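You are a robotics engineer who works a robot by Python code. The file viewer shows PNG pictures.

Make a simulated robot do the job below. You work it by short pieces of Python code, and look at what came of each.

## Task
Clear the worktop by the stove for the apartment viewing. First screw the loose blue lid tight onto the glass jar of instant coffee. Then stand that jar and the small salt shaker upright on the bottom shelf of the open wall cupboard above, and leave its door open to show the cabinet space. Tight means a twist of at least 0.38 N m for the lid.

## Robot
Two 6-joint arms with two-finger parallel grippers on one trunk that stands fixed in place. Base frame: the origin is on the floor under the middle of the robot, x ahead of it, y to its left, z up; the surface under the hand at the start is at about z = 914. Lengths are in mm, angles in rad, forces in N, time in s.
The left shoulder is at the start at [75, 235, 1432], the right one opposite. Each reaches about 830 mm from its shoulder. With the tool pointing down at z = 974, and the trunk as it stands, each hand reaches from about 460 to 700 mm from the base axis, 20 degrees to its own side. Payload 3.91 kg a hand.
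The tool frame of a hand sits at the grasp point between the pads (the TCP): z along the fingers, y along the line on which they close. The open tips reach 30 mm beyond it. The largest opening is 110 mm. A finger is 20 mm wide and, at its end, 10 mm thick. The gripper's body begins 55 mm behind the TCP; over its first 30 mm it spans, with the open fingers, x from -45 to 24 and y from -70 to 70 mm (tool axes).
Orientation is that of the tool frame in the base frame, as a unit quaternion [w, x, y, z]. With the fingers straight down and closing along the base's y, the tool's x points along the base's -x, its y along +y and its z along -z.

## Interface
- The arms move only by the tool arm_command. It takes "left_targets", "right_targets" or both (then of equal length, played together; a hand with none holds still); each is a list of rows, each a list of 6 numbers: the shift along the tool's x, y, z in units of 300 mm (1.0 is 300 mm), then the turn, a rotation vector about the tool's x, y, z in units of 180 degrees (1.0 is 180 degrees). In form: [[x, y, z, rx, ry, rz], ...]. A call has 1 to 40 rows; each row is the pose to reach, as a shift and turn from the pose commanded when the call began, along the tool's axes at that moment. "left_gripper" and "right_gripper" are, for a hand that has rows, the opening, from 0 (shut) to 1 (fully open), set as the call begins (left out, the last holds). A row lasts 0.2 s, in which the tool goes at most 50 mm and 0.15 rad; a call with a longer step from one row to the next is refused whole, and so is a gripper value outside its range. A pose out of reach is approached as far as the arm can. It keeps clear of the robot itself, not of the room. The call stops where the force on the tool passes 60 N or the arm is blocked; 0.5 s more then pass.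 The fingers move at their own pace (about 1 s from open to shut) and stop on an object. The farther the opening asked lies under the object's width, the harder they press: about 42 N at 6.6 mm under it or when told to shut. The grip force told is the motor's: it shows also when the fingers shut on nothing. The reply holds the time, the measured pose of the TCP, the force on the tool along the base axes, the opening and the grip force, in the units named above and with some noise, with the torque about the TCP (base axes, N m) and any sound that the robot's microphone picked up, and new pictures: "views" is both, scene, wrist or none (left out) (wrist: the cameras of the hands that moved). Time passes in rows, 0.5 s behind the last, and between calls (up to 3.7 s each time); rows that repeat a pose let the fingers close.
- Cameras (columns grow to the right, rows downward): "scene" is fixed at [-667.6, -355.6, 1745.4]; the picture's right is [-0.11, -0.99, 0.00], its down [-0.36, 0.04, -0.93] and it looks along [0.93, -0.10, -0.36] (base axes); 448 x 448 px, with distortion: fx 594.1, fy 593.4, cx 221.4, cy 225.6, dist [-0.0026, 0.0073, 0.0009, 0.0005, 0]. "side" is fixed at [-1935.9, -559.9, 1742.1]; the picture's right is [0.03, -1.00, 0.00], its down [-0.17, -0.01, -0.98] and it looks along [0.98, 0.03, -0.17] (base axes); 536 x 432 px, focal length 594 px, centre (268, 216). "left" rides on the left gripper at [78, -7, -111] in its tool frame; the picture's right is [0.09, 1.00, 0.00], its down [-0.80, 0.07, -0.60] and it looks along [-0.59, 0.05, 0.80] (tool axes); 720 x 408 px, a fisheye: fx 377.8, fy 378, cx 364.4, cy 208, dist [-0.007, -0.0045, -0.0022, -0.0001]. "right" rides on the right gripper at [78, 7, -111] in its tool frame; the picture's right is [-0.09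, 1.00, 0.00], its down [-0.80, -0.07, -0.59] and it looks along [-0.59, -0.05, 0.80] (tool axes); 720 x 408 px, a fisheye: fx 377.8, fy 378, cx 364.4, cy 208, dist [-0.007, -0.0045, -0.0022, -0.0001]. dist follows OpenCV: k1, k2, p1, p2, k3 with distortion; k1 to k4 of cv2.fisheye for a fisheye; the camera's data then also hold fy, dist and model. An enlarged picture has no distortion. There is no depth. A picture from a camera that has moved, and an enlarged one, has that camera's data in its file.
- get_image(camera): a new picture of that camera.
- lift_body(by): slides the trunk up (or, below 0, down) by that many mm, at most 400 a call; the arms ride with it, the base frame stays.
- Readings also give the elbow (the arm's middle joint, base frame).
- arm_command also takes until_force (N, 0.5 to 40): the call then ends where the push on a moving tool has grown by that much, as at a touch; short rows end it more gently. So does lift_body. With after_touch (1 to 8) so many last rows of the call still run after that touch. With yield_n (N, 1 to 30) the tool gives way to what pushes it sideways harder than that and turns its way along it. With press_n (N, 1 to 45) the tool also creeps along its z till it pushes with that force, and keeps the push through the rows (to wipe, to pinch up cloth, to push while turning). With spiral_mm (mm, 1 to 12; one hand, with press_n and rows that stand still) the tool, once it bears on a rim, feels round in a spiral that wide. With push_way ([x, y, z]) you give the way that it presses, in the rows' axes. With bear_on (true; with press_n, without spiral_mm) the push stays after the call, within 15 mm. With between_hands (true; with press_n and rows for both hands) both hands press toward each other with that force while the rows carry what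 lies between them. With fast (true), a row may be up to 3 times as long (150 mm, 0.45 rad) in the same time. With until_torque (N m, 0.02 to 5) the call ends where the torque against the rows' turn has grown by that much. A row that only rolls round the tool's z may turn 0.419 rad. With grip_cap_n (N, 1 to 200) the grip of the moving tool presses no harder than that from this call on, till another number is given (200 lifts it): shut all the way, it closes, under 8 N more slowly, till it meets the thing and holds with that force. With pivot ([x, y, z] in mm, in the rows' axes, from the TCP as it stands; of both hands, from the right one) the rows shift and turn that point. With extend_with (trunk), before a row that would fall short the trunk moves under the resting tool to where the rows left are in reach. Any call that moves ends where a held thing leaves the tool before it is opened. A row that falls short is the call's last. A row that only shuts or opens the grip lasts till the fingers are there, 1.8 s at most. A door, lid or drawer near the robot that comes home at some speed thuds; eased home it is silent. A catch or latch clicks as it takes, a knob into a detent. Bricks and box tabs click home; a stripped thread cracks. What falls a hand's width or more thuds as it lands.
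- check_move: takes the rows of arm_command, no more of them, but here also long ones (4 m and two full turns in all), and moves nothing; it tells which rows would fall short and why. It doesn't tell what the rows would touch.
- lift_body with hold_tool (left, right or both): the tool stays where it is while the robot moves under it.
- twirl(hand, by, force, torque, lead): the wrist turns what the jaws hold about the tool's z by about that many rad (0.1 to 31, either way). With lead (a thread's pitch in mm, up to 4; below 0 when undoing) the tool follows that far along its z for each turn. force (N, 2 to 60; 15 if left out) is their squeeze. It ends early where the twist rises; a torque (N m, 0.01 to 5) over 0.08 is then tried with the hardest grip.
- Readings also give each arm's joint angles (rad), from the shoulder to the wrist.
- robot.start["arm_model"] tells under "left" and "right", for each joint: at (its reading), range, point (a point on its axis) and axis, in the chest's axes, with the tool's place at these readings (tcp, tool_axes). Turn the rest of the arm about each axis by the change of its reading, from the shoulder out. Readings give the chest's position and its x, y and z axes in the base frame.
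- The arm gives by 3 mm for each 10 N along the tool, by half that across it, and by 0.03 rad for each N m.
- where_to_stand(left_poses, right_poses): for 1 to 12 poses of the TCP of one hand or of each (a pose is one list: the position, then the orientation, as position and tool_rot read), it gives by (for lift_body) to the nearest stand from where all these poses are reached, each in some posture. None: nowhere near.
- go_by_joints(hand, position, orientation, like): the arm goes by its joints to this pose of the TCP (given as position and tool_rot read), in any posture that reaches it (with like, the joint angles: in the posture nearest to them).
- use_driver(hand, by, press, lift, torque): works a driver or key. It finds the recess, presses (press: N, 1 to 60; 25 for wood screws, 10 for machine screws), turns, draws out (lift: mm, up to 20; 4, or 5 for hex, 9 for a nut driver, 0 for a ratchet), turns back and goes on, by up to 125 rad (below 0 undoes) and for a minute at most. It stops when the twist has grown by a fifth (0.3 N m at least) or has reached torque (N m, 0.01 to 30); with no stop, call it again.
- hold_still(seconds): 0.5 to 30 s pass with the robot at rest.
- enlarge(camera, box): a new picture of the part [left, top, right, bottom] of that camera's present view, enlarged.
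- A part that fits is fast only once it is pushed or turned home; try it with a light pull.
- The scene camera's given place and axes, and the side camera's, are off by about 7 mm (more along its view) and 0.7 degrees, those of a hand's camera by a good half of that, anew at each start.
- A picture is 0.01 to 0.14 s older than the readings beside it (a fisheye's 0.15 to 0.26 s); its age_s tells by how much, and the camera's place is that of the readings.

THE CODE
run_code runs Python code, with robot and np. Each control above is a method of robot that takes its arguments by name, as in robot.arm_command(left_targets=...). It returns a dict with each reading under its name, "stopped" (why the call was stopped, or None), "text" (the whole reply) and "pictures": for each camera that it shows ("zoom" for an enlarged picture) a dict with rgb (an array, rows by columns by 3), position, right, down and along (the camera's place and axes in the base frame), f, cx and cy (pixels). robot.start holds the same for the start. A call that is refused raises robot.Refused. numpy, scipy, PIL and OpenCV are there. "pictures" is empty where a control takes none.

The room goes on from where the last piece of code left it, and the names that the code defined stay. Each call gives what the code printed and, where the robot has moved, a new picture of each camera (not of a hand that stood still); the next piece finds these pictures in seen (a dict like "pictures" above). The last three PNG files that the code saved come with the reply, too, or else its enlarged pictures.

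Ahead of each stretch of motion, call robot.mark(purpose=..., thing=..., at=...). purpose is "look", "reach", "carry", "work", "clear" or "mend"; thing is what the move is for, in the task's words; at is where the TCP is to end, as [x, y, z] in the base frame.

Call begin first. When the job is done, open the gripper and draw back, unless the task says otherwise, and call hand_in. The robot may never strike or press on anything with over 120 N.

Request:
begin()

```text
The code runs in /workdir/runs/start0.
clock: 0.0
left_position: [395.7, 563.1, 1626.6]
left_tool_rot: [0.0, 0.001, 1.0, 0.0]
left_contact_force: [-0.6, 0.1, -0.1]
left_moment: [-0.02, 0.06, -0.03]
left_finger_gap: 110.2
left_grasp_force: 0.1
left_joint angles: [-0.257, 2.541, 0.0, 0.88, -0.607, 1.899, 2.691]
left_elbow: [152.0, 437.4, 1706.6]
right_position: [314.8, -441.1, 1628.7]
right_tool_rot: [0.0, 0.0, 1.0, 0.001]
right_contact_force: [-0.1, 0.3, 0.3]
right_moment: [0.02, 0.02, -0.01]
right_finger_gap: 110.1
right_grasp_force: 0.1
right_joint angles: [0.29, 2.513, 0.0, 1.52, 2.515, -1.892, 0.042]
right_elbow: [42.0, -438.3, 1712.3]
trunk travel left (down, up): [-927.0, 13.0]
chest position: [3.9, 1.5, 1431.3]
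chest axes: [[1.0, 0.0, -0.0023], [0.0, 1.0, -0.0002], [0.0023, 0.0002, 1.0]]
at 0 s; pictures: scene, right, left, side
```

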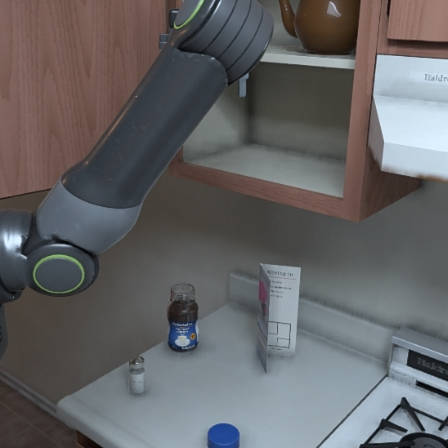

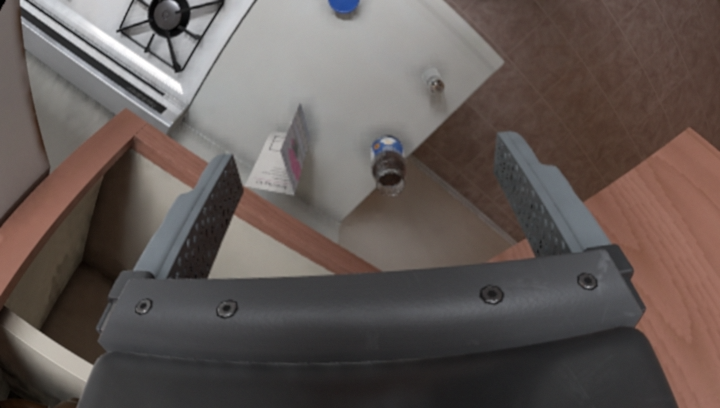

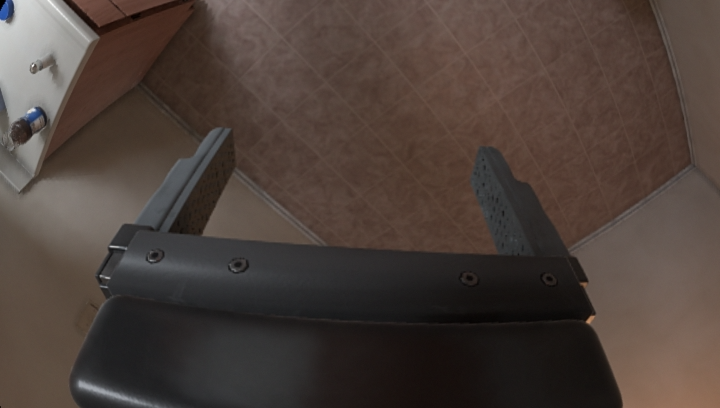

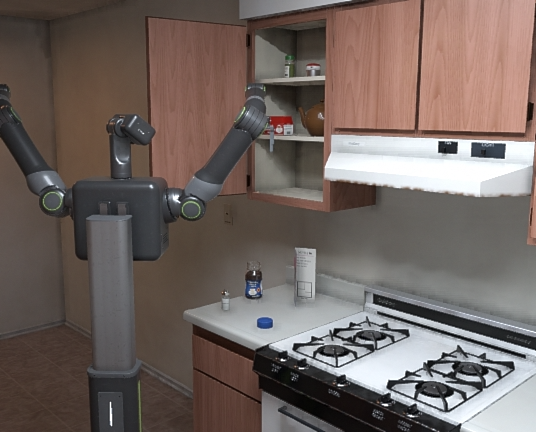

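```python
import json
s=robot.start
print(s.keys())
print(s['arm_model'])
for k,p in s['pictures'].items():
    print(k,{a:(b if a!='rgb' else b.shape) for a,b in p.items()})
from PIL import Image
Z={}
def zoom(name,cam,box):
    r=robot.enlarge(camera=cam,box=box)
    p=r['pictures']['zoom']; Z[name]=p
    Image.fromarray(p['rgb']).save(name+'.png')
    print(name,{a:(b if a!='rgb' else b.shape) for a,b in p.items()})
    return p
zoom('sc1','scene',[110,260,290,448])
zoom('sd1','side',[200,240,320,340])
zoom('r1','right',[300,0,480,210]);
```

```text
dict_keys(['stopped', 'text', 'clock', 'left_position', 'left_tool_rot', 'left_contact_force', 'left_moment', 'left_finger_gap', 'left_grasp_force', 'left_joint angles', 'left_elbow', 'right_position', 'right_tool_rot', 'right_contact_force', 'right_moment', 'right_finger_gap', 'right_grasp_force', 'right_joint angles', 'right_elbow', 'trunk travel left (down, up)', 'chest position', 'chest axes', 'pictures', 'arm_model'])
{'left': {'at': [-0.25709, 2.54207, 0.0, 0.88017, -0.60703, 1.89805, 2.692], 'range': [[-1.15192, 2.96706], [-0.40143, 2.56563], [0.0, 0.0], [0.03491, 2.51327], [-2.86234, 2.86234], [-2.00713, 2.00713], [-3.00197, 3.00197]], 'point': [[76.7, 164.7, 0.4], [72.3, 234.5, 1.0], [89.7, 294.3, 85.5], [149.8, 435.1, 277.8], [219.0, 481.3, 323.5], [387.0, 562.4, 387.5], [387.2, 562.4, 332.5]], 'axis': [[0.0006, -0.9689, -0.2476], [0.9677, 0.063, -0.2442], [0.0, 0.0, 0.0], [-0.1897, 0.8196, -0.5406], [-0.8517, -0.4113, -0.3246], [-0.4344, 0.9007, -0.0014], [-0.0036, -0.0002, 1.0]], 'slides': [False, False, False, False, False, False, False], 'tcp': [387.7, 562.4, 197.5], 'tool_axes': [[-1.0, 0.0001, -0.0036], [0.0001, 1.0, 0.0002], [0.0036, 0.0002, -1.0]]}, 'right': {'at': [0.29025, 2.51362, 0.0, 1.52018, 2.51415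, -1.89194, 0.04189], 'range': [[-1.15192, 2.96706], [-0.40143, 2.56563], [0.0, 0.0], [0.03491, 2.51327], [-2.86234, 2.86234], [-2.00713, 2.00713], [-3.00197, 3.00197]], 'point': [[76.7, -165.3, 0.3], [81.7, -235.1, 1.0], [62.3, -297.6, 83.2], [36.2, -441.8, 280.6], [119.4, -449.9, 325.5], [306.1, -441.9, 388.4], [306.3, -442.0, 333.4]], 'axis': [[-0.0006, -0.969, 0.2472], [-0.9575, -0.0708, -0.2796], [0.0, 0.0, 0.0], [-0.2216, 0.8011, 0.556], [0.9469, 0.0406, 0.3189], [0.0426, -0.9991, 0.0004], [0.0034, -0.0003, -1.0]], 'slides': [False, False, False, False, False, False, False], 'tcp': [306.8, -442.0, 198.4], 'tool_axes': [[-1.0, -0.0008, -0.0034], [-0.0008, 1.0, -0.0003], [0.0034, -0.0003, -1.0]]}}
scene {'position': array([-667.6, -355.6, 1745.4]), 'right': array([-0.1089, -0.9941,  0.    ]), 'down': array([-0.3563,  0.039 , -0.9336]), 'along': array([ 0.928 , -0.1017, -0.3584]), 'f': 594.1, 'cx': 221.4, 'cy': 225.6, 'fy': 593.4, 'dist': array([-0.0026,  0.0073,  0.0009,  0.0005,  0.    ]), 'model': 'radial', 'age_s': 0.032, 'rgb': (448, 448, 3)}
right {'position': array([ 236.2, -435. , 1740.3]), 'right': array([ 0.088 ,  0.9961, -0.002 ]), 'down': array([ 0.8014, -0.0697,  0.5941]), 'along': array([ 0.5916, -0.0539, -0.8044]), 'f': 377.8, 'cx': 364.4, 'cy': 208.0, 'fy': 378.0, 'dist': array([-0.007 , -0.0045, -0.0022, -0.0001]), 'model': 'fisheye', 'age_s': 0.223, 'rgb': (408, 720, 3)}
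left {'position': array([ 317.3,  556.5, 1738. ]), 'right': array([-8.710e-02,  9.962e-01, -8.000e-04]), 'down': array([0.8019, 0.0706, 0.5933]), 'along': array([ 0.5911,  0.051 , -0.805 ]), 'f': 377.8, 'cx': 364.4, 'cy': 208.0, 'fy': 378.0, 'dist': array([-0.007 , -0.0045, -0.0022, -0.0001]), 'model': 'fisheye', 'age_s': 0.186, 'rgb': (408, 720, 3)}
side {'position': array([-1935.9,  -559.9,  1742.1]), 'right': array([ 0.0321, -0.9995,  0.    ]), 'down': array([-0.1728, -0.0055, -0.9849]), 'along': array([ 0.9844,  0.0316, -0.1729]), 'f': 593.5, 'cx': 268.0, 'cy': 216.0, 'age_s': 0.022, 'rgb': (432, 536, 3)}
sc1 {'position': array([-667.6, -355.6, 1745.4]), 'right': array([-0.1089, -0.9941,  0.    ]), 'down': array([-0.3563,  0.039 , -0.9336]), 'along': array([ 0.928 , -0.1017, -0.3584]), 'f': 1414.6, 'cx': 274.9, 'cy': -82.0, 'age_s': 0.032, 'rgb': (448, 448, 3)}
sd1 {'position': array([-1935.9,  -559.9,  1742.1]), 'right': array([ 0.0321, -0.9995,  0.    ]), 'down': array([-0.1728, -0.0055, -0.9849]), 'along': array([ 0.9844,  0.0316, -0.1729]), 'f': 2563.7, 'cx': 302.6, 'cy': -103.7, 'age_s': 0.022, 'rgb': (432, 536, 3)}
r1 {'position': array([ 236.2, -435. , 1740.3]), 'right': array([ 0.088 ,  0.9961, -0.002 ]), 'down': array([ 0.8014, -0.0697,  0.5941]), 'along': array([ 0.5916, -0.0539, -0.8044]), 'f': 1116.1, 'cx': 269.1, 'cy': 713.9, 'age_s': 0.223, 'rgb': (720, 720, 3)}
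at 0 s; pictures: sc1.png, sd1.png, r1.png
```

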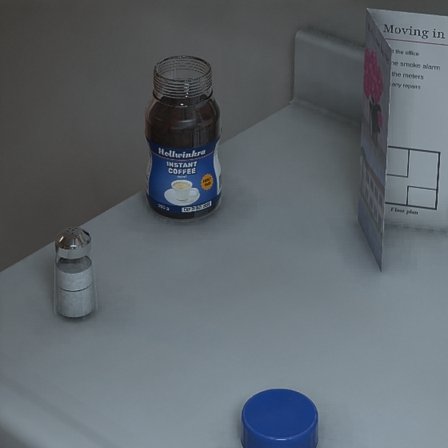

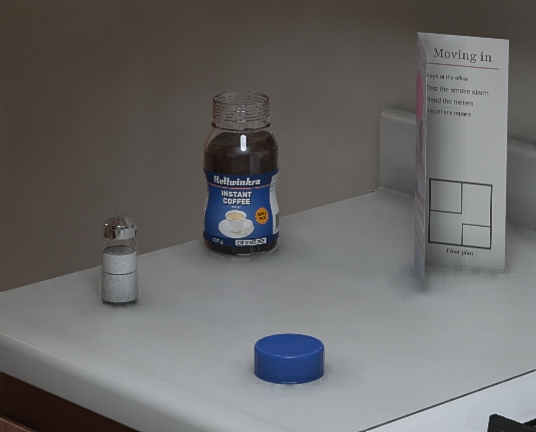

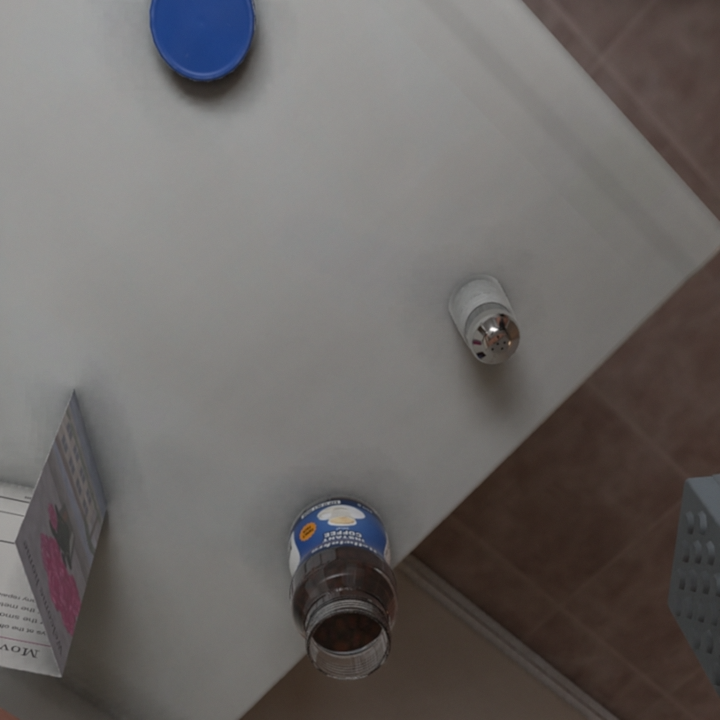

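```python
import cv2
from scipy.spatial.transform import Rotation as Rot, Slerp
np.set_printoptions(precision=3,suppress=True,linewidth=150)
P0=s['pictures']
def ray(p,u,v):
    fy=p.get('fy',p['f'])
    if 'dist' in p:
        K=np.array([[p['f'],0,p['cx']],[0,fy,p['cy']],[0,0,1.]])
        pt=np.array([[[u,v]]],float)
        if p['model']=='fisheye': x,y=cv2.fisheye.undistortPoints(pt,K,np.array(p['dist'],float))[0,0]
        else: x,y=cv2.undistortPoints(pt,K,np.array(p['dist'],float))[0,0]
    else: x,y=(u-p['cx'])/p['f'],(v-p['cy'])/fy
    d=x*np.array(p['right'])+y*np.array(p['down'])+np.array(p['along'])
    return np.array(p['position'],float),d/np.linalg.norm(d)
def proj(p,X):
    X=np.atleast_2d(np.array(X,float))-p['position']
    c=np.stack([X@p['right'],X@p['down'],X@p['along']],1)
    fy=p.get('fy',p['f'])
    K=np.array([[p['f'],0,p['cx']],[0,fy,p['cy']],[0,0,1.]])
    if 'dist' in p:
        if p['model']=='fisheye': return cv2.fisheye.projectPoints(c[None],np.zeros(3),np.zeros(3),K,np.array(p['dist'],float))[0][0]
        return cv2.projectPoints(c,np.zeros(3),np.zeros(3),K,np.array(p['dist'],float))[0][:,0]
    return np.stack([c[:,0]/c[:,2]*p['f']+p['cx'],c[:,1]/c[:,2]*fy+p['cy']],1)
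def onz(p,u,v,z):
    o,d=ray(p,u,v); return o+d*(z-o[2])/d[2]
def tri(*obs):
    A=np.zeros((3,3));b=np.zeros(3);rs=[ray(*o) for o in obs]
    for o,d in rs:
        M=np.eye(3)-np.outer(d,d);A+=M;b+=M@o
    X=np.linalg.solve(A,b)
    return X,[round(float(np.linalg.norm(np.cross(X-o,d))),1) for o,d in rs]
print('jar top',tri((Z['sc1'],182.5,67),(Z['sd1'],240.5,98),(Z['r1'],348,645)))
print('shaker top',tri((Z['sc1'],73,231),(Z['sd1'],119,215),(Z['r1'],497,342)))
print('lid top',tri((Z['sc1'],279.5,412),(Z['sd1'],289.5,345),(Z['r1'],202,28)))
print('corner',onz(P0['right'],505,62,914),onz(P0['left'],99,37,914),onz(P0['scene'],57,403,914))
zoom('sc2','scene',[150,0,400,250])
zoom('sd2','side',[220,60,380,220])
zoom('l1','left',[0,0,130,200]);
```

```text
jar top (array([ 675.634, -411.167, 1065.235]), [7.4, 2.7, 7.1])
shaker top (array([ 491.171, -299.032,  992.16 ]), [9.3, 4.0, 7.1])
lid top (array([ 299.879, -475.185,  928.26 ]), [11.4, 4.5, 9.2])
corner [ 457.434 -132.524  914.   ] [ 449.322 -102.128  914.   ] [ 443.376 -114.126  914.   ]
sc2 {'position': array([-667.6, -355.6, 1745.4]), 'right': array([-0.109, -0.994,  0.   ]), 'down': array([-0.356,  0.039, -0.934]), 'along': array([ 0.928, -0.102, -0.358]), 'f': 1062.1, 'cx': 128.1, 'cy': 404.2, 'age_s': 0.032, 'rgb': (448, 448, 3)}
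sd2 {'position': array([-1935.9,  -559.9,  1742.1]), 'right': array([ 0.032, -1.   ,  0.   ]), 'down': array([-0.173, -0.005, -0.985]), 'along': array([ 0.984,  0.032, -0.173]), 'f': 1602.3, 'cx': 181.6, 'cy': 421.2, 'age_s': 0.022, 'rgb': (432, 536, 3)}
l1 {'position': array([ 317.3,  556.5, 1738. ]), 'right': array([-0.087,  0.996, -0.001]), 'down': array([0.802, 0.071, 0.593]), 'along': array([ 0.591,  0.051, -0.805]), 'f': 339.6, 'cx': 728.2, 'cy': 728.2, 'age_s': 0.186, 'rgb': (720, 720, 3)}
at 0 s; pictures: sc2.png, sd2.png, l1.png
```

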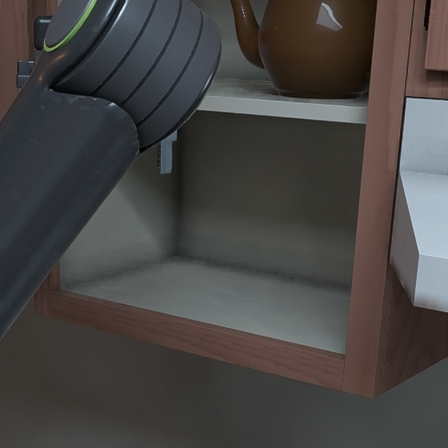

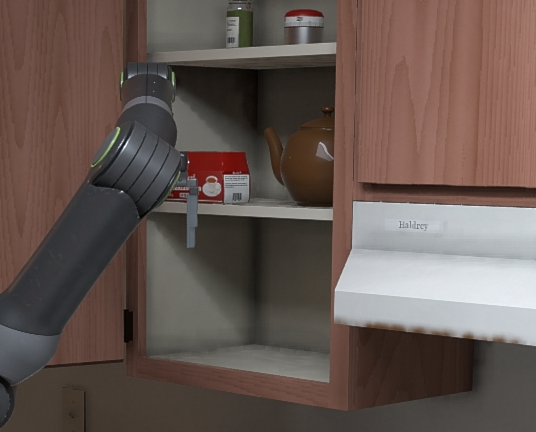

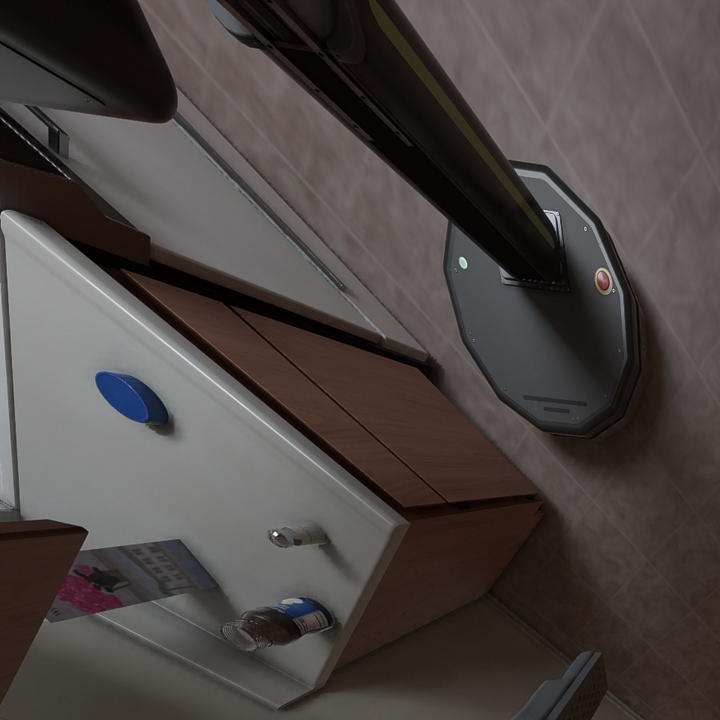

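```python
zoom('r2','right',[0,60,260,400])
zoom('r3','right',[460,20,720,300])
zoom('sd3','side',[130,0,400,230]);
```

```text
r2 {'position': array([ 236.2, -435. , 1740.3]), 'right': array([ 0.088,  0.996, -0.002]), 'down': array([ 0.801, -0.07 ,  0.594]), 'along': array([ 0.592, -0.054, -0.804]), 'f': 446.3, 'cx': 823.2, 'cy': 298.5, 'age_s': 0.223, 'rgb': (720, 720, 3)}
r3 {'position': array([ 236.2, -435. , 1740.3]), 'right': array([ 0.088,  0.996, -0.002]), 'down': array([ 0.801, -0.07 ,  0.594]), 'along': array([ 0.592, -0.054, -0.804]), 'f': 510.2, 'cx': -132.8, 'cy': 488.9, 'age_s': 0.223, 'rgb': (720, 720, 3)}
sd3 {'position': array([-1935.9,  -559.9,  1742.1]), 'right': array([ 0.032, -1.   ,  0.   ]), 'down': array([-0.173, -0.005, -0.985]), 'along': array([ 0.984,  0.032, -0.173]), 'f': 1114.7, 'cx': 273.6, 'cy': 405.7, 'age_s': 0.022, 'rgb': (432, 536, 3)}
at 0 s; pictures: r2.png, r3.png, sd3.png
```

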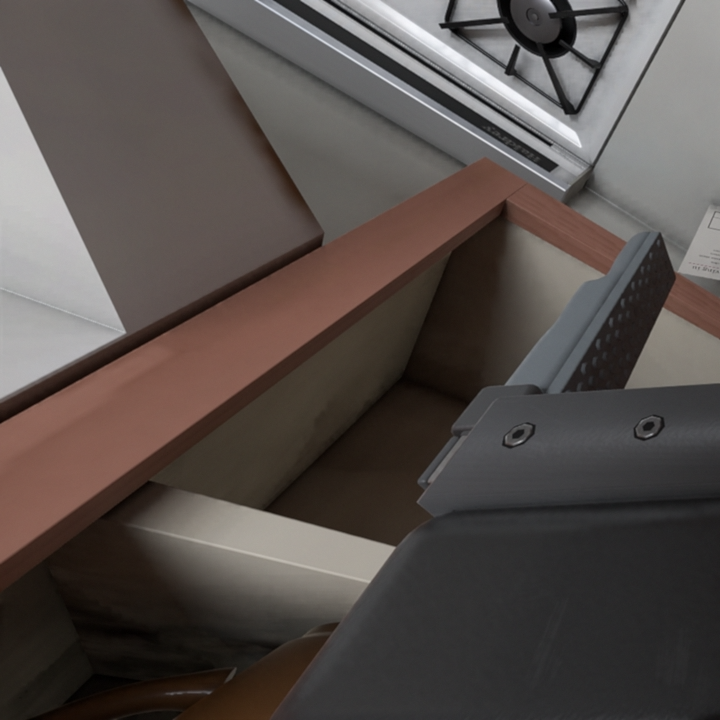

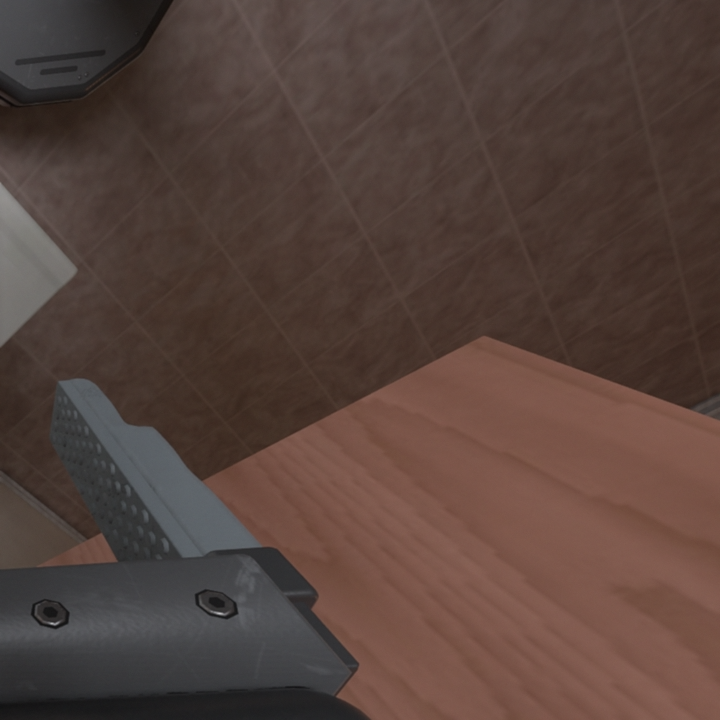

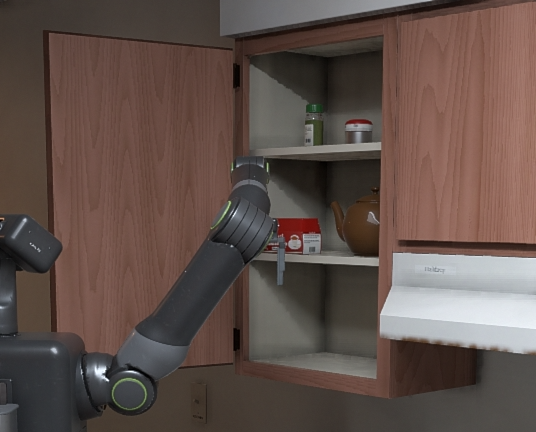

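```python
zoom('sdj','side',[226,256,282,302])
zoom('sds','side',[210,286,280,332])
zoom('scj','scene',[145,278,223,356]);
```

```text
sdj {'position': array([-1935.9,  -559.9,  1742.1]), 'right': array([ 0.032, -1.   ,  0.   ]), 'down': array([-0.173, -0.005, -0.985]), 'along': array([ 0.984,  0.032, -0.173]), 'f': 5573.3, 'cx': 399.5, 'cy': -375.7, 'age_s': 0.022, 'rgb': (432, 536, 3)}
sds {'position': array([-1935.9,  -559.9,  1742.1]), 'right': array([ 0.032, -1.   ,  0.   ]), 'down': array([-0.173, -0.005, -0.985]), 'along': array([ 0.984,  0.032, -0.173]), 'f': 4544.2, 'cx': 444.1, 'cy': -496.1, 'age_s': 0.022, 'rgb': (432, 536, 3)}
scj {'position': array([-667.6, -355.6, 1745.4]), 'right': array([-0.109, -0.994,  0.   ]), 'down': array([-0.356,  0.039, -0.934]), 'along': array([ 0.928, -0.102, -0.358]), 'f': 3409.9, 'cx': 438.5, 'cy': -301.3, 'age_s': 0.032, 'rgb': (448, 448, 3)}
at 0 s; pictures: sdj.png, sds.png, scj.png
```

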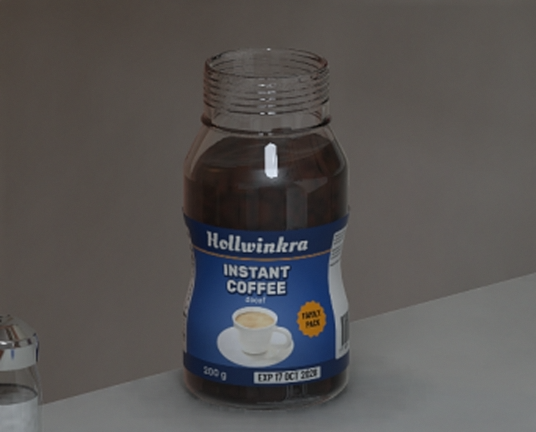

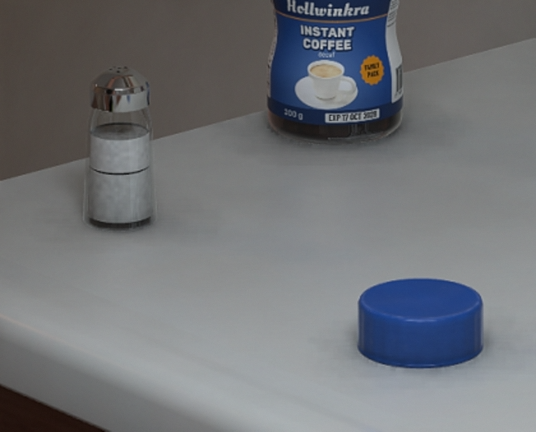

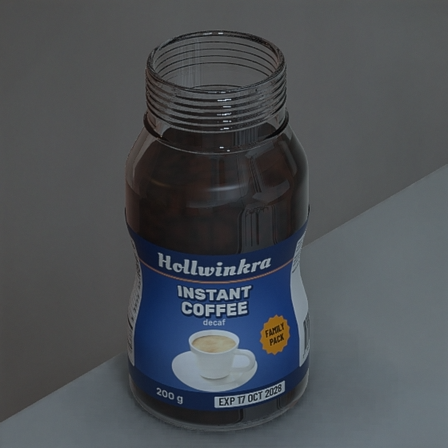

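```python
from scipy.optimize import least_squares
camof=lambda n:{'sc':'scene','sd':'side'}.get(n[:2]) or {'r':'right','l':'left'}[n[0]]
L={
'jar':[('scj',215.5,62),('sdj',266,64),('r1',348,645),('l1',236,636)],
'shk':[('sc1',73,232),('sds',120,68),('r1',498,343),('l1',272,538)],
'lid':[('sc1',279.5,412),('sds',420.5,299),('r1',202,28),('l1',122,396)],
'cbr':[('sc2',373,398),('sd2',348,411),('r2',485,157),('l1',88,528)],
'obr':[('sc2',345,358),('sd2',329,384),('r2',505,200)],
'lfb':[('sc1',381,271),('sd1',423,292),('r1',74,390),('l1',180,540)],
'lff':[('sc1',366,8),('sd1',417,32),('r1',62,677)],
}
cams=['scene','side','right','left'];sig={'scene':(5,.008),'side':(5,.008),'right':(2.5,.005),'left':(2.5,.005)}
def corr(p,c):
    q=dict(p);R=Rot.from_rotvec(c[3:]).as_matrix()
    q['position']=p['position']+c[:3]
    for a in('right','down','along'):q[a]=R@p[a]
    return q
names=list(L)
X0=np.array([tri(*[(Z[n],u,v) for n,u,v in L[k]])[0] for k in names])
def res(x):
    C=x[:24].reshape(4,6);X=x[24:].reshape(-1,3);r=[]
    for i,c in enumerate(cams): r+=list(C[i,:3]/sig[c][0])+list(C[i,3:]/sig[c][1])
    for j,k in enumerate(names):
        for n,u,v in L[k]:
            o,d=ray(corr(Z[n],C[cams.index(camof(n))]),u,v)
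            r+=list(np.cross(X[j]-o,d)/(2.5 if n[0]=='l' else 1.0))
    r.append((X[names.index('lfb'),2]-914)/1.)
    return np.array(r)
sol=least_squares(res,np.r_[np.zeros(24),X0.ravel()],x_scale='jac',loss='soft_l1')
C=dict(zip(cams,sol.x[:24].reshape(4,6)));XL=dict(zip(names,sol.x[24:].reshape(-1,3)))
print(C);print(sol.cost)
cz=lambda n:corr(Z[n],C[camof(n)])
for k in names: print(k,tri(*[(cz(n),u,v) for n,u,v in L[k]]))
zb=XL['obr'][2]
print('open bl',onz(cz('sc2'),57,293,zb),onz(cz('sd2'),141,358,zb),tri((cz('sc2'),57,293),(cz('sd2'),141,358)))
print('back left',onz(cz('sc2'),176,256,zb),onz(cz('sd2'),254,344,zb))
print('rail',onz(cz('r2'),605,262,zb),onz(cz('r2'),719,327,zb))
zc=XL['cbr'][2]
print('rail bottom',onz(cz('r2'),620,237,zc),onz(cz('r2'),719,296,zc),onz(corr(P0['right'],C['right']),382,271,zc), onz(cz('sc2'),35,314,zc))
print('side bottom',onz(cz('sd2'),472,390,zc),onz(cz('sc2'),447,358,zc))
print('door',onz(cz('r3'),484,336,zc+20),onz(cz('r3'),205,480,zc+20),onz(cz('r3'),40,565,zc+20))
print('counter left edge',onz(cz('r1'),719,252,910),onz(cz('r1'),400,560,910),onz(cz('r1'),240,719,910),'front',onz(cz('r1'),522,0,905))
print('jar base',onz(cz('scj'),216,387,914),onz(cz('sdj'),265,385,914))
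print('leaf',onz(cz('r1'),106,510,914),onz(cz('sd1'),505,273,914))
for n,k,w in[('sdj','jar',167),('scj','jar',186),('sdj','jar',124),('scj','jar',138),('sds','lid',124),('r1','lid',104),('sds','shk',72),('sds','shk',59)]:
    p=cz(n);print(n,k,w*((XL[k]-p['position'])@p['along'])/p['f'])
```

```text
{'scene': array([ 7.98 , -4.875, -2.529, -0.012, -0.002,  0.001]), 'side': array([-3.395, -0.373,  1.119, -0.   , -0.001, -0.001]), 'right': array([ 0.502,  1.065, -3.374,  0.004,  0.014,  0.001]), 'left': array([-0.903, -0.014,  0.094, -0.   ,  0.001, -0.008])}
219.25471305644177
jar (array([ 652.282, -414.826, 1076.537]), [0.4, 0.7, 1.5, 1.4])
shk (array([ 476.82 , -304.371, 1002.238]), [0.7, 0.9, 0.4, 0.2])
lid (array([ 287.532, -478.109,  940.141]), [1.2, 0.7, 1.9, 1.8])
cbr (array([ 429.575, -718.813, 1245.708]), [90.1, 100.4, 110.3, 254.9])
obr (array([ 358.7  , -701.721, 1397.747]), [0.4, 0.6, 0.2])
lfb (array([ 513.988, -604.134,  914.626]), [0.6, 0.7, 1.0, 1.7])
lff (array([ 610.538, -596.458, 1157.83 ]), [0.5, 0.2, 0.7])
open bl [ 640.092 -415.746 1397.75 ] [ 628.101 -413.754 1397.75 ] (array([ 637.689, -414.435, 1397.411]), [1.5, 1.5])
back left [ 836.855 -596.791 1397.75 ] [ 816.471 -598.823 1397.75 ]
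rail [ 422.324 -643.211 1397.75 ] [ 503.99  -559.504 1397.75 ]
rail bottom [ 416.648 -641.146 1361.916] [ 491.749 -563.602 1361.916] [ 614.794 -441.968 1361.916] [ 671.51  -388.317 1361.916]
side bottom [ 539.389 -934.628 1361.916] [ 456.693 -856.029 1361.916]
door [ 396.251  -10.722 1381.916] [ 506.053 -170.315 1381.916] [ 594.108 -298.636 1381.916]
counter left edge [ 456.729 -134.777  910.   ] [ 680.02  -362.997  910.   ] [ 830.272 -511.92   910.   ] front [ 294.299 -278.451  905.   ]
jar base [ 654.979 -413.348  914.   ] [ 658.048 -413.443  914.   ]
leaf [ 612.146 -597.342  914.   ] [ 577.942 -688.012  914.   ]
sdj jar 80.0814745417223
scj jar 79.7901614730948
sdj jar 59.461693671698
scj jar 59.19915206068325
sds lid 63.71124483478822
r1 lid 63.46985993190051
sds shk 39.835074585958
sds shk 32.64263056349336
at 0 s; pictures: none, as the robot has not moved
```

```python
L['cbr']=L['cbr'][:3]
L['door']=[('r3',484,336),('l1',88,528)]
names=list(L)
X0=np.array([tri(*[(Z[n],u,v) for n,u,v in L[k]])[0] for k in names])
sol=least_squares(res,np.r_[np.zeros(24),X0.ravel()],x_scale='jac')
C=dict(zip(cams,sol.x[:24].reshape(4,6)));XL=dict(zip(names,sol.x[24:].reshape(-1,3)))
print(C);print(sol.cost)
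for k in names: print(k,tri(*[(cz(n),u,v) for n,u,v in L[k]]))
zb=XL['obr'][2];zc=XL['cbr'][2]
print('open bl',tri((cz('sc2'),57,293),(cz('sd2'),141,358)))
print('back left',tri((cz('sc2'),176,256),(cz('sd2'),254,344)))
print('rail',onz(cz('r2'),605,262,zb),onz(cz('r2'),719,327,zb))
print('rail bottom',onz(cz('r2'),620,237,zc),onz(cz('r2'),719,296,zc),onz(corr(P0['right'],C['right']),382,271,zc), onz(cz('sc2'),35,314,zc))
print('side bottom',onz(cz('sd2'),472,390,zc),onz(cz('sc2'),447,358,zc))
print('jar base',onz(cz('scj'),216,387,914),onz(cz('sdj'),265,385,914))
print('hood corner',tri((cz('sc2'),414,306),(cz('sd2'),335,321),(cz('r2'),323,243)),tri((cz('sc2'),400,170),(cz('sd2'),352,249)))
# cupboard frame
ang=np.radians(-44.3);ND=np.array([np.cos(ang),np.sin(ang),0]);NL=np.array([-ND[1],ND[0],0]);O=XL['obr']
def onplane(p,u,v,dep):
    o,d=ray(p,u,v);t=((O+dep*ND-o)@ND)/(d@ND);X=o+t*d
    return X,np.array([(X-O)@ND,(X-O)@NL,X[2]])
for a in[('sc2',365,124),('sc2',200,110),('sd2',332,220),('sd2',200,214),('r2',152,482),('r2',392,546)]:
    print(a,onplane(cz(a[0]),a[1],a[2],20)[1],onplane(cz(a[0]),a[1],a[2],30)[1])
K=lambda X:np.array([(X-O)@ND,(X-O)@NL,X[2]])
for k in XL:print(k,K(XL[k]))
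zoom('sc3','scene',[165,120,275,200]);zoom('sc4','scene',[290,150,400,240]);
```

```text
{'scene': array([ 7.751, -4.87 , -2.458, -0.011, -0.005,  0.   ]), 'side': array([-5.085,  0.684,  1.82 , -0.   , -0.002, -0.001]), 'right': array([-0.09 ,  0.88 , -1.178,  0.006,  0.005, -0.002]), 'left': array([-0.577,  0.166, -0.011,  0.   , -0.002, -0.002])}
10.913039788694475
jar (array([ 661.56 , -414.773, 1076.886]), [1.1, 0.3, 1.7, 2.4])
shk (array([ 484.829, -303.577, 1002.576]), [0.4, 1.2, 0.6, 0.7])
lid (array([ 295.413, -477.954,  939.588]), [1.2, 0.5, 1.0, 1.1])
cbr (array([ 335.673, -727.928, 1364.603]), [0.2, 0.3, 0.1])
obr (array([ 360.863, -702.302, 1400.286]), [0.5, 0.6, 0.1])
lfb (array([ 523.472, -604.873,  913.713]), [0.7, 0.9, 1.8, 2.0])
lff (array([ 617.532, -597.473, 1159.492]), [0.4, 0.2, 0.2])
door (array([ 401.123,  -11.436, 1387.031]), [1.3, 1.3])
open bl (array([ 646.157, -414.788, 1399.749]), [2.0, 2.0])
back left (array([ 863.06 , -600.767, 1396.14 ]), [1.0, 1.0])
rail [ 425.079 -644.165 1400.286] [ 507.944 -560.704 1400.286]
rail bottom [ 419.571 -641.853 1364.603] [ 495.622 -564.58  1364.603] [ 620.921 -442.705 1364.603] [ 680.04  -388.826 1364.603]
side bottom [ 541.311 -935.628 1364.603] [ 458.957 -856.888 1364.603]
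jar base [ 665.153 -413.204  914.   ] [ 667.835 -413.389  914.   ]
hood corner (array([ 327.805, -733.65 , 1489.162]), [31.1, 27.4, 20.3]) (array([ 327.242, -729.156, 1597.727]), [0.7, 0.7])
('sc2', 365, 124) [  20.       9.431 1635.284] [  30.      14.26  1634.196]
('sc2', 200, 110) [  20.     205.654 1636.16 ] [  30.     212.466 1635.08 ]
('sd2', 332, 220) [  20.      17.206 1634.652] [  30.      25.82  1634.034]
('sd2', 200, 214) [  20.     287.989 1634.665] [  30.     298.135 1634.047]
('r2', 152, 482) [  20.       0.828 1637.566] [  30.      -2.678 1634.141]
('r2', 392, 546) [  20.      85.26  1637.746] [  30.      84.601 1634.328]
jar [  15.581  416.788 1076.673]
shk [-189.69   371.838 1002.841]
lid [-203.072  115.413  938.855]
cbr [  -0.131  -35.933 1364.603]
obr [   0.       0.    1400.286]
lfb [ 47.147 182.414 914.216]
lff [ 110.482  254.287 1159.492]
door [-454.381  521.996 1386.701]
sc3 {'position': array([-667.6, -355.6, 1745.4]), 'right': array([-0.109, -0.994,  0.   ]), 'down': array([-0.356,  0.039, -0.934]), 'along': array([ 0.928, -0.102, -0.358]), 'f': 2417.5, 'cx': 229.7, 'cy': 491.3, 'age_s': 0.032, 'rgb': (448, 448, 3)}
sc4 {'position': array([-667.6, -355.6, 1745.4]), 'right': array([-0.109, -0.994,  0.   ]), 'down': array([-0.356,  0.039, -0.934]), 'along': array([ 0.928, -0.102, -0.358]), 'f': 2419.4, 'cx': -279.4, 'cy': 348.9, 'age_s': 0.032, 'rgb': (448, 448, 3)}
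at 0 s; pictures: sc3.png, sc4.png
```

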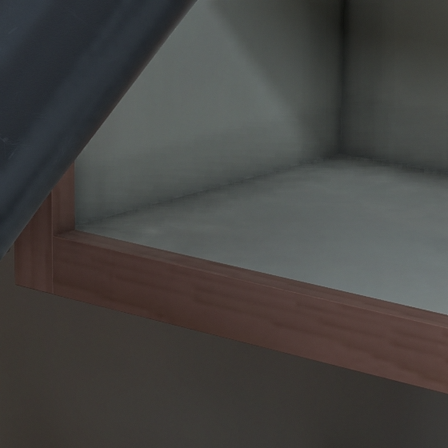

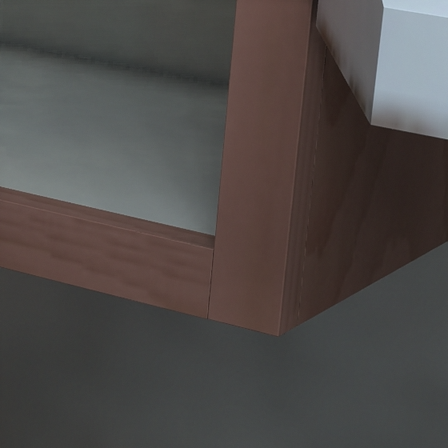

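```python
AM=s['arm_model'];CH0=np.array(s['chest position']);CA=np.array(s['chest axes']).T
ang=np.radians(-44.8);ND=np.array([np.cos(ang),np.sin(ang),0]);NL=np.array([-ND[1],ND[0],0])
def rod(a,t):
    Kx=np.array([[0,-a[2],a[1]],[a[2],0,-a[0]],[-a[1],a[0],0]]);return np.eye(3)+np.sin(t)*Kx+(1-np.cos(t))*Kx@Kx
IDX=[0,1,3,4,5,6]
MD={h:dict(at=np.array(AM[h]['at']),pt=np.array(AM[h]['point']),ax=np.array([np.array(a)/(np.linalg.norm(a) or 1) for a in AM[h]['axis']]),rg=np.array(AM[h]['range']),tcp=np.array(AM[h]['tcp']),R=Rot.from_matrix(np.array(AM[h]['tool_axes']).T).as_matrix()) for h in AM}
def fk(h,q,cz_=1431.3,full=False):
    m=MD[h];R=CA.copy();t=np.array([CH0[0]+4,CH0[1]-0.7,cz_-1.5]);pts=[];axs=[]
    for k,i in enumerate(IDX):
        pts.append(R@m['pt'][i]+t);axs.append(R@m['ax'][i])
        Ri=rod(m['ax'][i],q[k]-m['at'][i]);t=t+R@(m['pt'][i]-Ri@m['pt'][i]);R=R@Ri
    p=R@m['tcp']+t;Rt=R@m['R']
    return (p,Rt,np.array(pts),np.array(axs)) if full else (p,Rt)
def ik(h,p,R,q0,cz_,it=60):
    q=np.array(q0,float)
    for _ in range(it):
        pp,RR,pts,axs=fk(h,q,cz_,True)
        e=np.r_[(p-pp)/300,Rot.from_matrix(R@RR.T).as_rotvec()]
        if np.linalg.norm(e)<3e-4: return q,True
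        J=np.vstack([np.cross(axs,pp-pts).T/300,axs.T])
        dq=J.T@np.linalg.solve(J@J.T+1e-4*np.eye(6),e);n=np.abs(dq).max()
        q+=dq*min(1,.4/n)
    return q,False
def marg(h,q):
    rg=MD[h]['rg'][IDX];return np.minimum(q-rg[:,0],rg[:,1]-q).min()
rng=np.random.default_rng(0)
def allik(h,p,R,cz_,n=14):
    rg=MD[h]['rg'][IDX];out=[]
    for _ in range(n):
        q,ok=ik(h,np.array(p,float),R,rng.uniform(rg[:,0],rg[:,1]),cz_,40)
        if not ok: continue
        for qq in(q,q*np.array([1,1,1,1,-1,1])+np.array([0,0,0,np.pi,0,np.pi])):
            qq=(qq+np.pi)%(2*np.pi)-np.pi
            if marg(h,qq)>-0.0 and not any(np.abs(qq-o).max()<.05 for o in out): out.append(qq)
    return out
def Rside(yaw,pitch=0,up=True):
    y,p=np.radians(yaw),np.radians(pitch)
    z=np.array([np.cos(y)*np.cos(p),np.sin(y)*np.cos(p),-np.sin(p)]);x=np.array([np.cos(y)*np.sin(p),np.sin(y)*np.sin(p),np.cos(p)])
    if not up:x=-x
    return np.stack([x,np.cross(z,x),z],1)
Rdown=lambda yaw:Rside(yaw,90)   # camera side toward yaw
Q0={h:np.array(s[h+'_joint angles'])[IDX] for h in AM}
for h in AM: print(fk(h,Q0[h])[0],s[h+'_position'],fk(h,Q0[h],full=True)[2][2],s[h+'_elbow'])
def show(lbl,h,p,R,c):
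    o=allik(h,p,R,c);print(lbl,c,'' if o else 'NONE')
    for q in o: print('    ',q.round(2),'elbow',fk(h,q,c,True)[2][2].round())
for c in(1431,1300,1150):
    show('R jar side','right',[662,-414,1010],Rside(-25,10),c)
    show('R lid','right',[295,-478,945],Rdown(180),c)
    show('R screw','right',[410,-390,1085],Rdown(180),c)
    show('R screw inplace','right',[662,-414,1085],Rdown(180),c)
    show('L hold','left',[410,-390,975],Rside(-65,10),c)
    show('L screw','left',[450,-210,1085],Rdown(180),c)
    show('R jar2','right',[410,-390,1010],Rside(-35,10),c)
    show('R shelf','right',[560,-640,1500],Rside(-45,10),c)
```

```text
[ 395.786  563.459 1626.042] [395.7, 563.1, 1626.6] [ 158.249  436.261 1706.972] [152.0, 437.4, 1706.6]
[ 315.225 -441.124 1627.433] [314.8, -441.1, 1628.7] [  44.844 -441.115 1710.294] [42.0, -438.3, 1712.3]
R jar side 1431 
     [0.3  0.25 1.1  1.87 0.38 1.6 ] elbow [ 211. -317. 1112.]
     [ 0.3   0.25  1.1  -1.27 -0.38 -1.54] elbow [ 211. -317. 1112.]
R lid 1431 
     [-0.3   0.8   1.77  0.78 -1.42  0.07] elbow [  10. -483. 1193.]
R screw 1431 
     [ 0.13  0.7   1.97  0.78 -2.    0.31] elbow [ 149. -460. 1168.]
     [ 0.13  0.7   1.97 -2.36  2.   -2.83] elbow [ 149. -460. 1168.]
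R screw inplace 1431 
     [ 0.9   0.49  0.72 -2.75  1.67  2.98] elbow [ 376. -361. 1265.]
     [ 0.9   0.49  0.72  0.39 -1.67 -0.16] elbow [ 376. -361. 1265.]
L hold 1431 NONE
L screw 1431 NONE
R jar2 1431 
     [-0.37  0.09  1.81  1.81  0.54  1.51] elbow [ -28. -260. 1098.]
     [-0.37  0.09  1.81 -1.33 -0.54 -1.63] elbow [ -28. -260. 1098.]
R shelf 1431 
     [ 0.5   1.39  1.75 -2.81  1.27  0.97] elbow [ 180. -572. 1396.]
     [ 0.5   1.39  1.75  0.33 -1.27 -2.17] elbow [ 180. -572. 1396.]
     [-0.4   2.34  1.7   0.51 -0.79 -1.08] elbow [ 163. -492. 1653.]
     [-0.4   2.34  1.7  -2.63  0.79  2.07] elbow [ 163. -492. 1653.]
R jar side 1300 
     [0.29 0.34 1.55 2.6  0.65 0.87] elbow [ 207. -346.  989.]
     [ 0.29  0.34  1.55 -0.54 -0.65 -2.27] elbow [ 207. -346.  989.]
R lid 1300 
     [-0.39  1.27  2.07  1.14 -1.37  0.38] elbow [  26. -567. 1201.]
     [-0.39  1.27  2.07 -2.    1.37 -2.76] elbow [  26. -567. 1201.]
R screw 1300 NONE
R screw inplace 1300 
     [ 1.    0.57  0.92  0.45 -1.98 -0.1 ] elbow [ 391. -378. 1177.]
L hold 1300 NONE
L screw 1300 NONE
R jar2 1300 
     [-0.36  0.16  2.25  2.37  0.8   0.9 ] elbow [ -24. -286.  968.]
     [-0.36  0.16  2.25 -0.77 -0.8  -2.24] elbow [ -24. -286.  968.]
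R shelf 1300 
     [ 0.98  1.29  1.56 -2.79  1.45  0.57] elbow [ 256. -546. 1302.]
     [ 0.98  1.29  1.56  0.36 -1.45 -2.57] elbow [ 256. -546. 1302.]
     [-0.2   2.43  1.49 -2.15  0.67  1.57] elbow [ 141. -465. 1557.]
     [-0.2   2.43  1.49  0.99 -0.67 -1.57] elbow [ 141. -465. 1557.]
R jar side 1150 
     [ 0.45  0.49  1.82 -0.23 -1.05 -2.5 ] elbow [ 256. -389.  882.]
R lid 1150 NONE
R screw 1150 NONE
R screw inplace 1150 NONE
L hold 1150 NONE
L screw 1150 NONE
R jar2 1150 NONE
R shelf 1150 NONE
at 0 s; pictures: none, as the robot has not moved
```

```python
import time;t0=time.time()
for xy in[(450,-200),(420,-240),(390,-270),(380,-310),(370,-350),(410,-390),(520,-270),(570,-330)]:
  for c in(1431,1380,1330,1280):
    out=[]
    for yaw in(-80,-65,-50,-35):
      for pit in(0,15,30):
        q,ok=ik('left',np.array([*xy,1000.]),Rside(yaw,pit),[0.5,-.3,.7,-1.5,-.8,0],c,25)
        if ok:
            rg=MD['left']['rg'][IDX][:3];m=np.minimum(q[:3]-rg[:,0],rg[:,1]-q[:3]).min()
            out.append((round(m,2),yaw,pit,q[:3].round(2)))
    out.sort(key=lambda a:-a[0]);print(xy,c,out[:2])
print(time.time()-t0)
quat=lambda R:list(np.roll(Rot.from_matrix(R).as_quat(),1))
for xy in[(450,-200),(420,-240),(390,-270),(410,-390)]:
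    print(xy,robot.where_to_stand(left_poses=[[*xy,1000]+quat(Rside(-65,5))])['text'])
```

```text
(450, -200) 1431 [(np.float64(-0.03), -80, 0, array([ 0.24, -0.44,  0.89])), (np.float64(-0.11), -80, 15, array([ 0.18, -0.51,  1.12]))]
(450, -200) 1380 [(np.float64(-0.1), -80, 0, array([ 0.16, -0.51,  1.15])), (np.float64(-0.18), -80, 15, array([ 0.13, -0.59,  1.32]))]
(450, -200) 1330 [(np.float64(-0.18), -80, 0, array([ 0.12, -0.58,  1.34])), (np.float64(-0.26), -80, 15, array([ 0.11, -0.66,  1.47]))]
(450, -200) 1280 [(np.float64(-0.26), -80, 0, array([ 0.1 , -0.66,  1.49])), (np.float64(-0.34), -80, 15, array([ 0.12, -0.74,  1.6 ]))]
(420, -240) 1431 [(np.float64(-0.12), -80, 0, array([ 0.19, -0.52,  0.87])), (np.float64(-0.21), -80, 15, array([ 0.11, -0.61,  1.1 ]))]
(420, -240) 1380 [(np.float64(-0.21), -80, 0, array([ 0.09, -0.61,  1.13])), (np.float64(-0.31), -80, 15, array([ 0.04, -0.71,  1.29]))]
(420, -240) 1330 [(np.float64(-0.31), -80, 0, array([ 0.02, -0.71,  1.32])), (np.float64(-0.42), -80, 15, array([-0.01, -0.82,  1.45]))]
(420, -240) 1280 [(np.float64(-0.41), -80, 0, array([-0.02, -0.82,  1.47])), (np.float64(-0.54), -80, 15, array([-0.04, -0.94,  1.58]))]
(390, -270) 1431 [(np.float64(-0.19), -80, 0, array([ 0.12, -0.59,  0.86])), (np.float64(-0.28), -65, 0, array([-0.05, -0.68,  0.94]))]
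(390, -270) 1380 [(np.float64(-0.3), -80, 0, array([ 0.  , -0.7 ,  1.12])), (np.float64(-0.41), -65, 0, array([-0.2 , -0.81,  1.19]))]
(390, -270) 1330 [(np.float64(-0.42), -80, 0, array([-0.09, -0.82,  1.31])), (np.float64(-0.57), -80, 15, array([-0.17, -0.97,  1.44]))]
(390, -270) 1280 [(np.float64(-0.57), -80, 0, array([-0.18, -0.97,  1.46])), (np.float64(-0.79), -80, 15, array([-0.32, -1.19,  1.56]))]
(380, -310) 1431 [(np.float64(-0.23), -80, 0, array([ 0.2 , -0.63,  0.68])), (np.float64(-0.31), -65, 0, array([ 0.02, -0.71,  0.77]))]
(380, -310) 1380 [(np.float64(-0.34), -80, 0, array([ 0.04, -0.74,  0.99])), (np.float64(-0.44), -65, 0, array([-0.17, -0.85,  1.05]))]
(380, -310) 1330 [(np.float64(-0.47), -80, 0, array([-0.08, -0.87,  1.19])), (np.float64(-0.63), -80, 15, array([-0.19, -1.03,  1.32]))]
(380, -310) 1280 [(np.float64(-0.64), -80, 0, array([-0.21, -1.04,  1.35]))]
(370, -350) 1431 [(np.float64(-0.25), -80, 0, array([ 0.38, -0.65,  0.38])), (np.float64(-0.32), -65, 0, array([ 0.18, -0.72,  0.51]))]
(370, -350) 1380 [(np.float64(-0.37), -80, 0, array([ 0.12, -0.77,  0.81])), (np.float64(-0.46), -65, 0, array([-0.09, -0.86,  0.87]))]
(370, -350) 1330 [(np.float64(-0.5), -80, 0, array([-0.04, -0.9 ,  1.05])), (np.float64(-0.64), -65, 0, array([-0.32, -1.04,  1.09]))]
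(370, -350) 1280 [(np.float64(-0.67), -80, 0, array([-0.2 , -1.07,  1.21]))]
(410, -390) 1431 [(np.float64(-0.34), -80, 30, array([ 0.74, -0.74,  0.23])), (np.float64(-0.42), -65, 30, array([ 0.47, -0.82,  0.44]))]
(410, -390) 1380 [(np.float64(-0.36), -65, 0, array([ 0.46, -0.76,  0.35])), (np.float64(-0.37), -80, 15, array([ 0.45, -0.77,  0.6 ]))]
(410, -390) 1330 [(np.float64(-0.38), -80, 0, array([ 0.39, -0.78,  0.66])), (np.float64(-0.47), -80, 15, array([ 0.31, -0.87,  0.86]))]
(410, -390) 1280 [(np.float64(-0.48), -80, 0, array([ 0.27, -0.88,  0.9 ])), (np.float64(-0.58), -80, 15, array([ 0.22, -0.98,  1.02]))]
(520, -270) 1431 [(np.float64(-0.05), -80, 15, array([ 0.73, -0.46,  0.34])), (np.float64(-0.11), -80, 30, array([ 0.65, -0.51,  0.6 ]))]
(520, -270) 1380 [(np.float64(-0.05), -80, 0, array([ 0.66, -0.46,  0.45])), (np.float64(-0.11), -80, 15, array([ 0.56, -0.51,  0.77]))]
(520, -270) 1330 [(np.float64(-0.11), -80, 0, array([ 0.53, -0.51,  0.81])), (np.float64(-0.16), -80, 15, array([ 0.51, -0.57,  0.99]))]
(520, -270) 1280 [(np.float64(-0.16), -80, 0, array([ 0.49, -0.56,  1.02])), (np.float64(-0.21), -80, 15, array([ 0.51, -0.61,  1.14]))]
(570, -330) 1431 []
(570, -330) 1380 [(np.float64(-0.24), -50, 30, array([ 0.95, -0.64,  0.25]))]
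(570, -330) 1330 [(np.float64(-0.19), -65, 15, array([ 0.8 , -0.59,  0.52])), (np.float64(-0.21), -65, 30, array([ 0.87, -0.62,  0.57]))]
(570, -330) 1280 [(np.float64(-0.13), -80, 15, array([ 0.95, -0.53,  0.52])), (np.float64(-0.15), -80, 30, array([ 1.03, -0.55,  0.55]))]
1.3684957027435303
(450, -200) by: -700.0
(420, -240) by: None
(390, -270) by: None
(410, -390) by: None
at 0 s; pictures: scene, side
```

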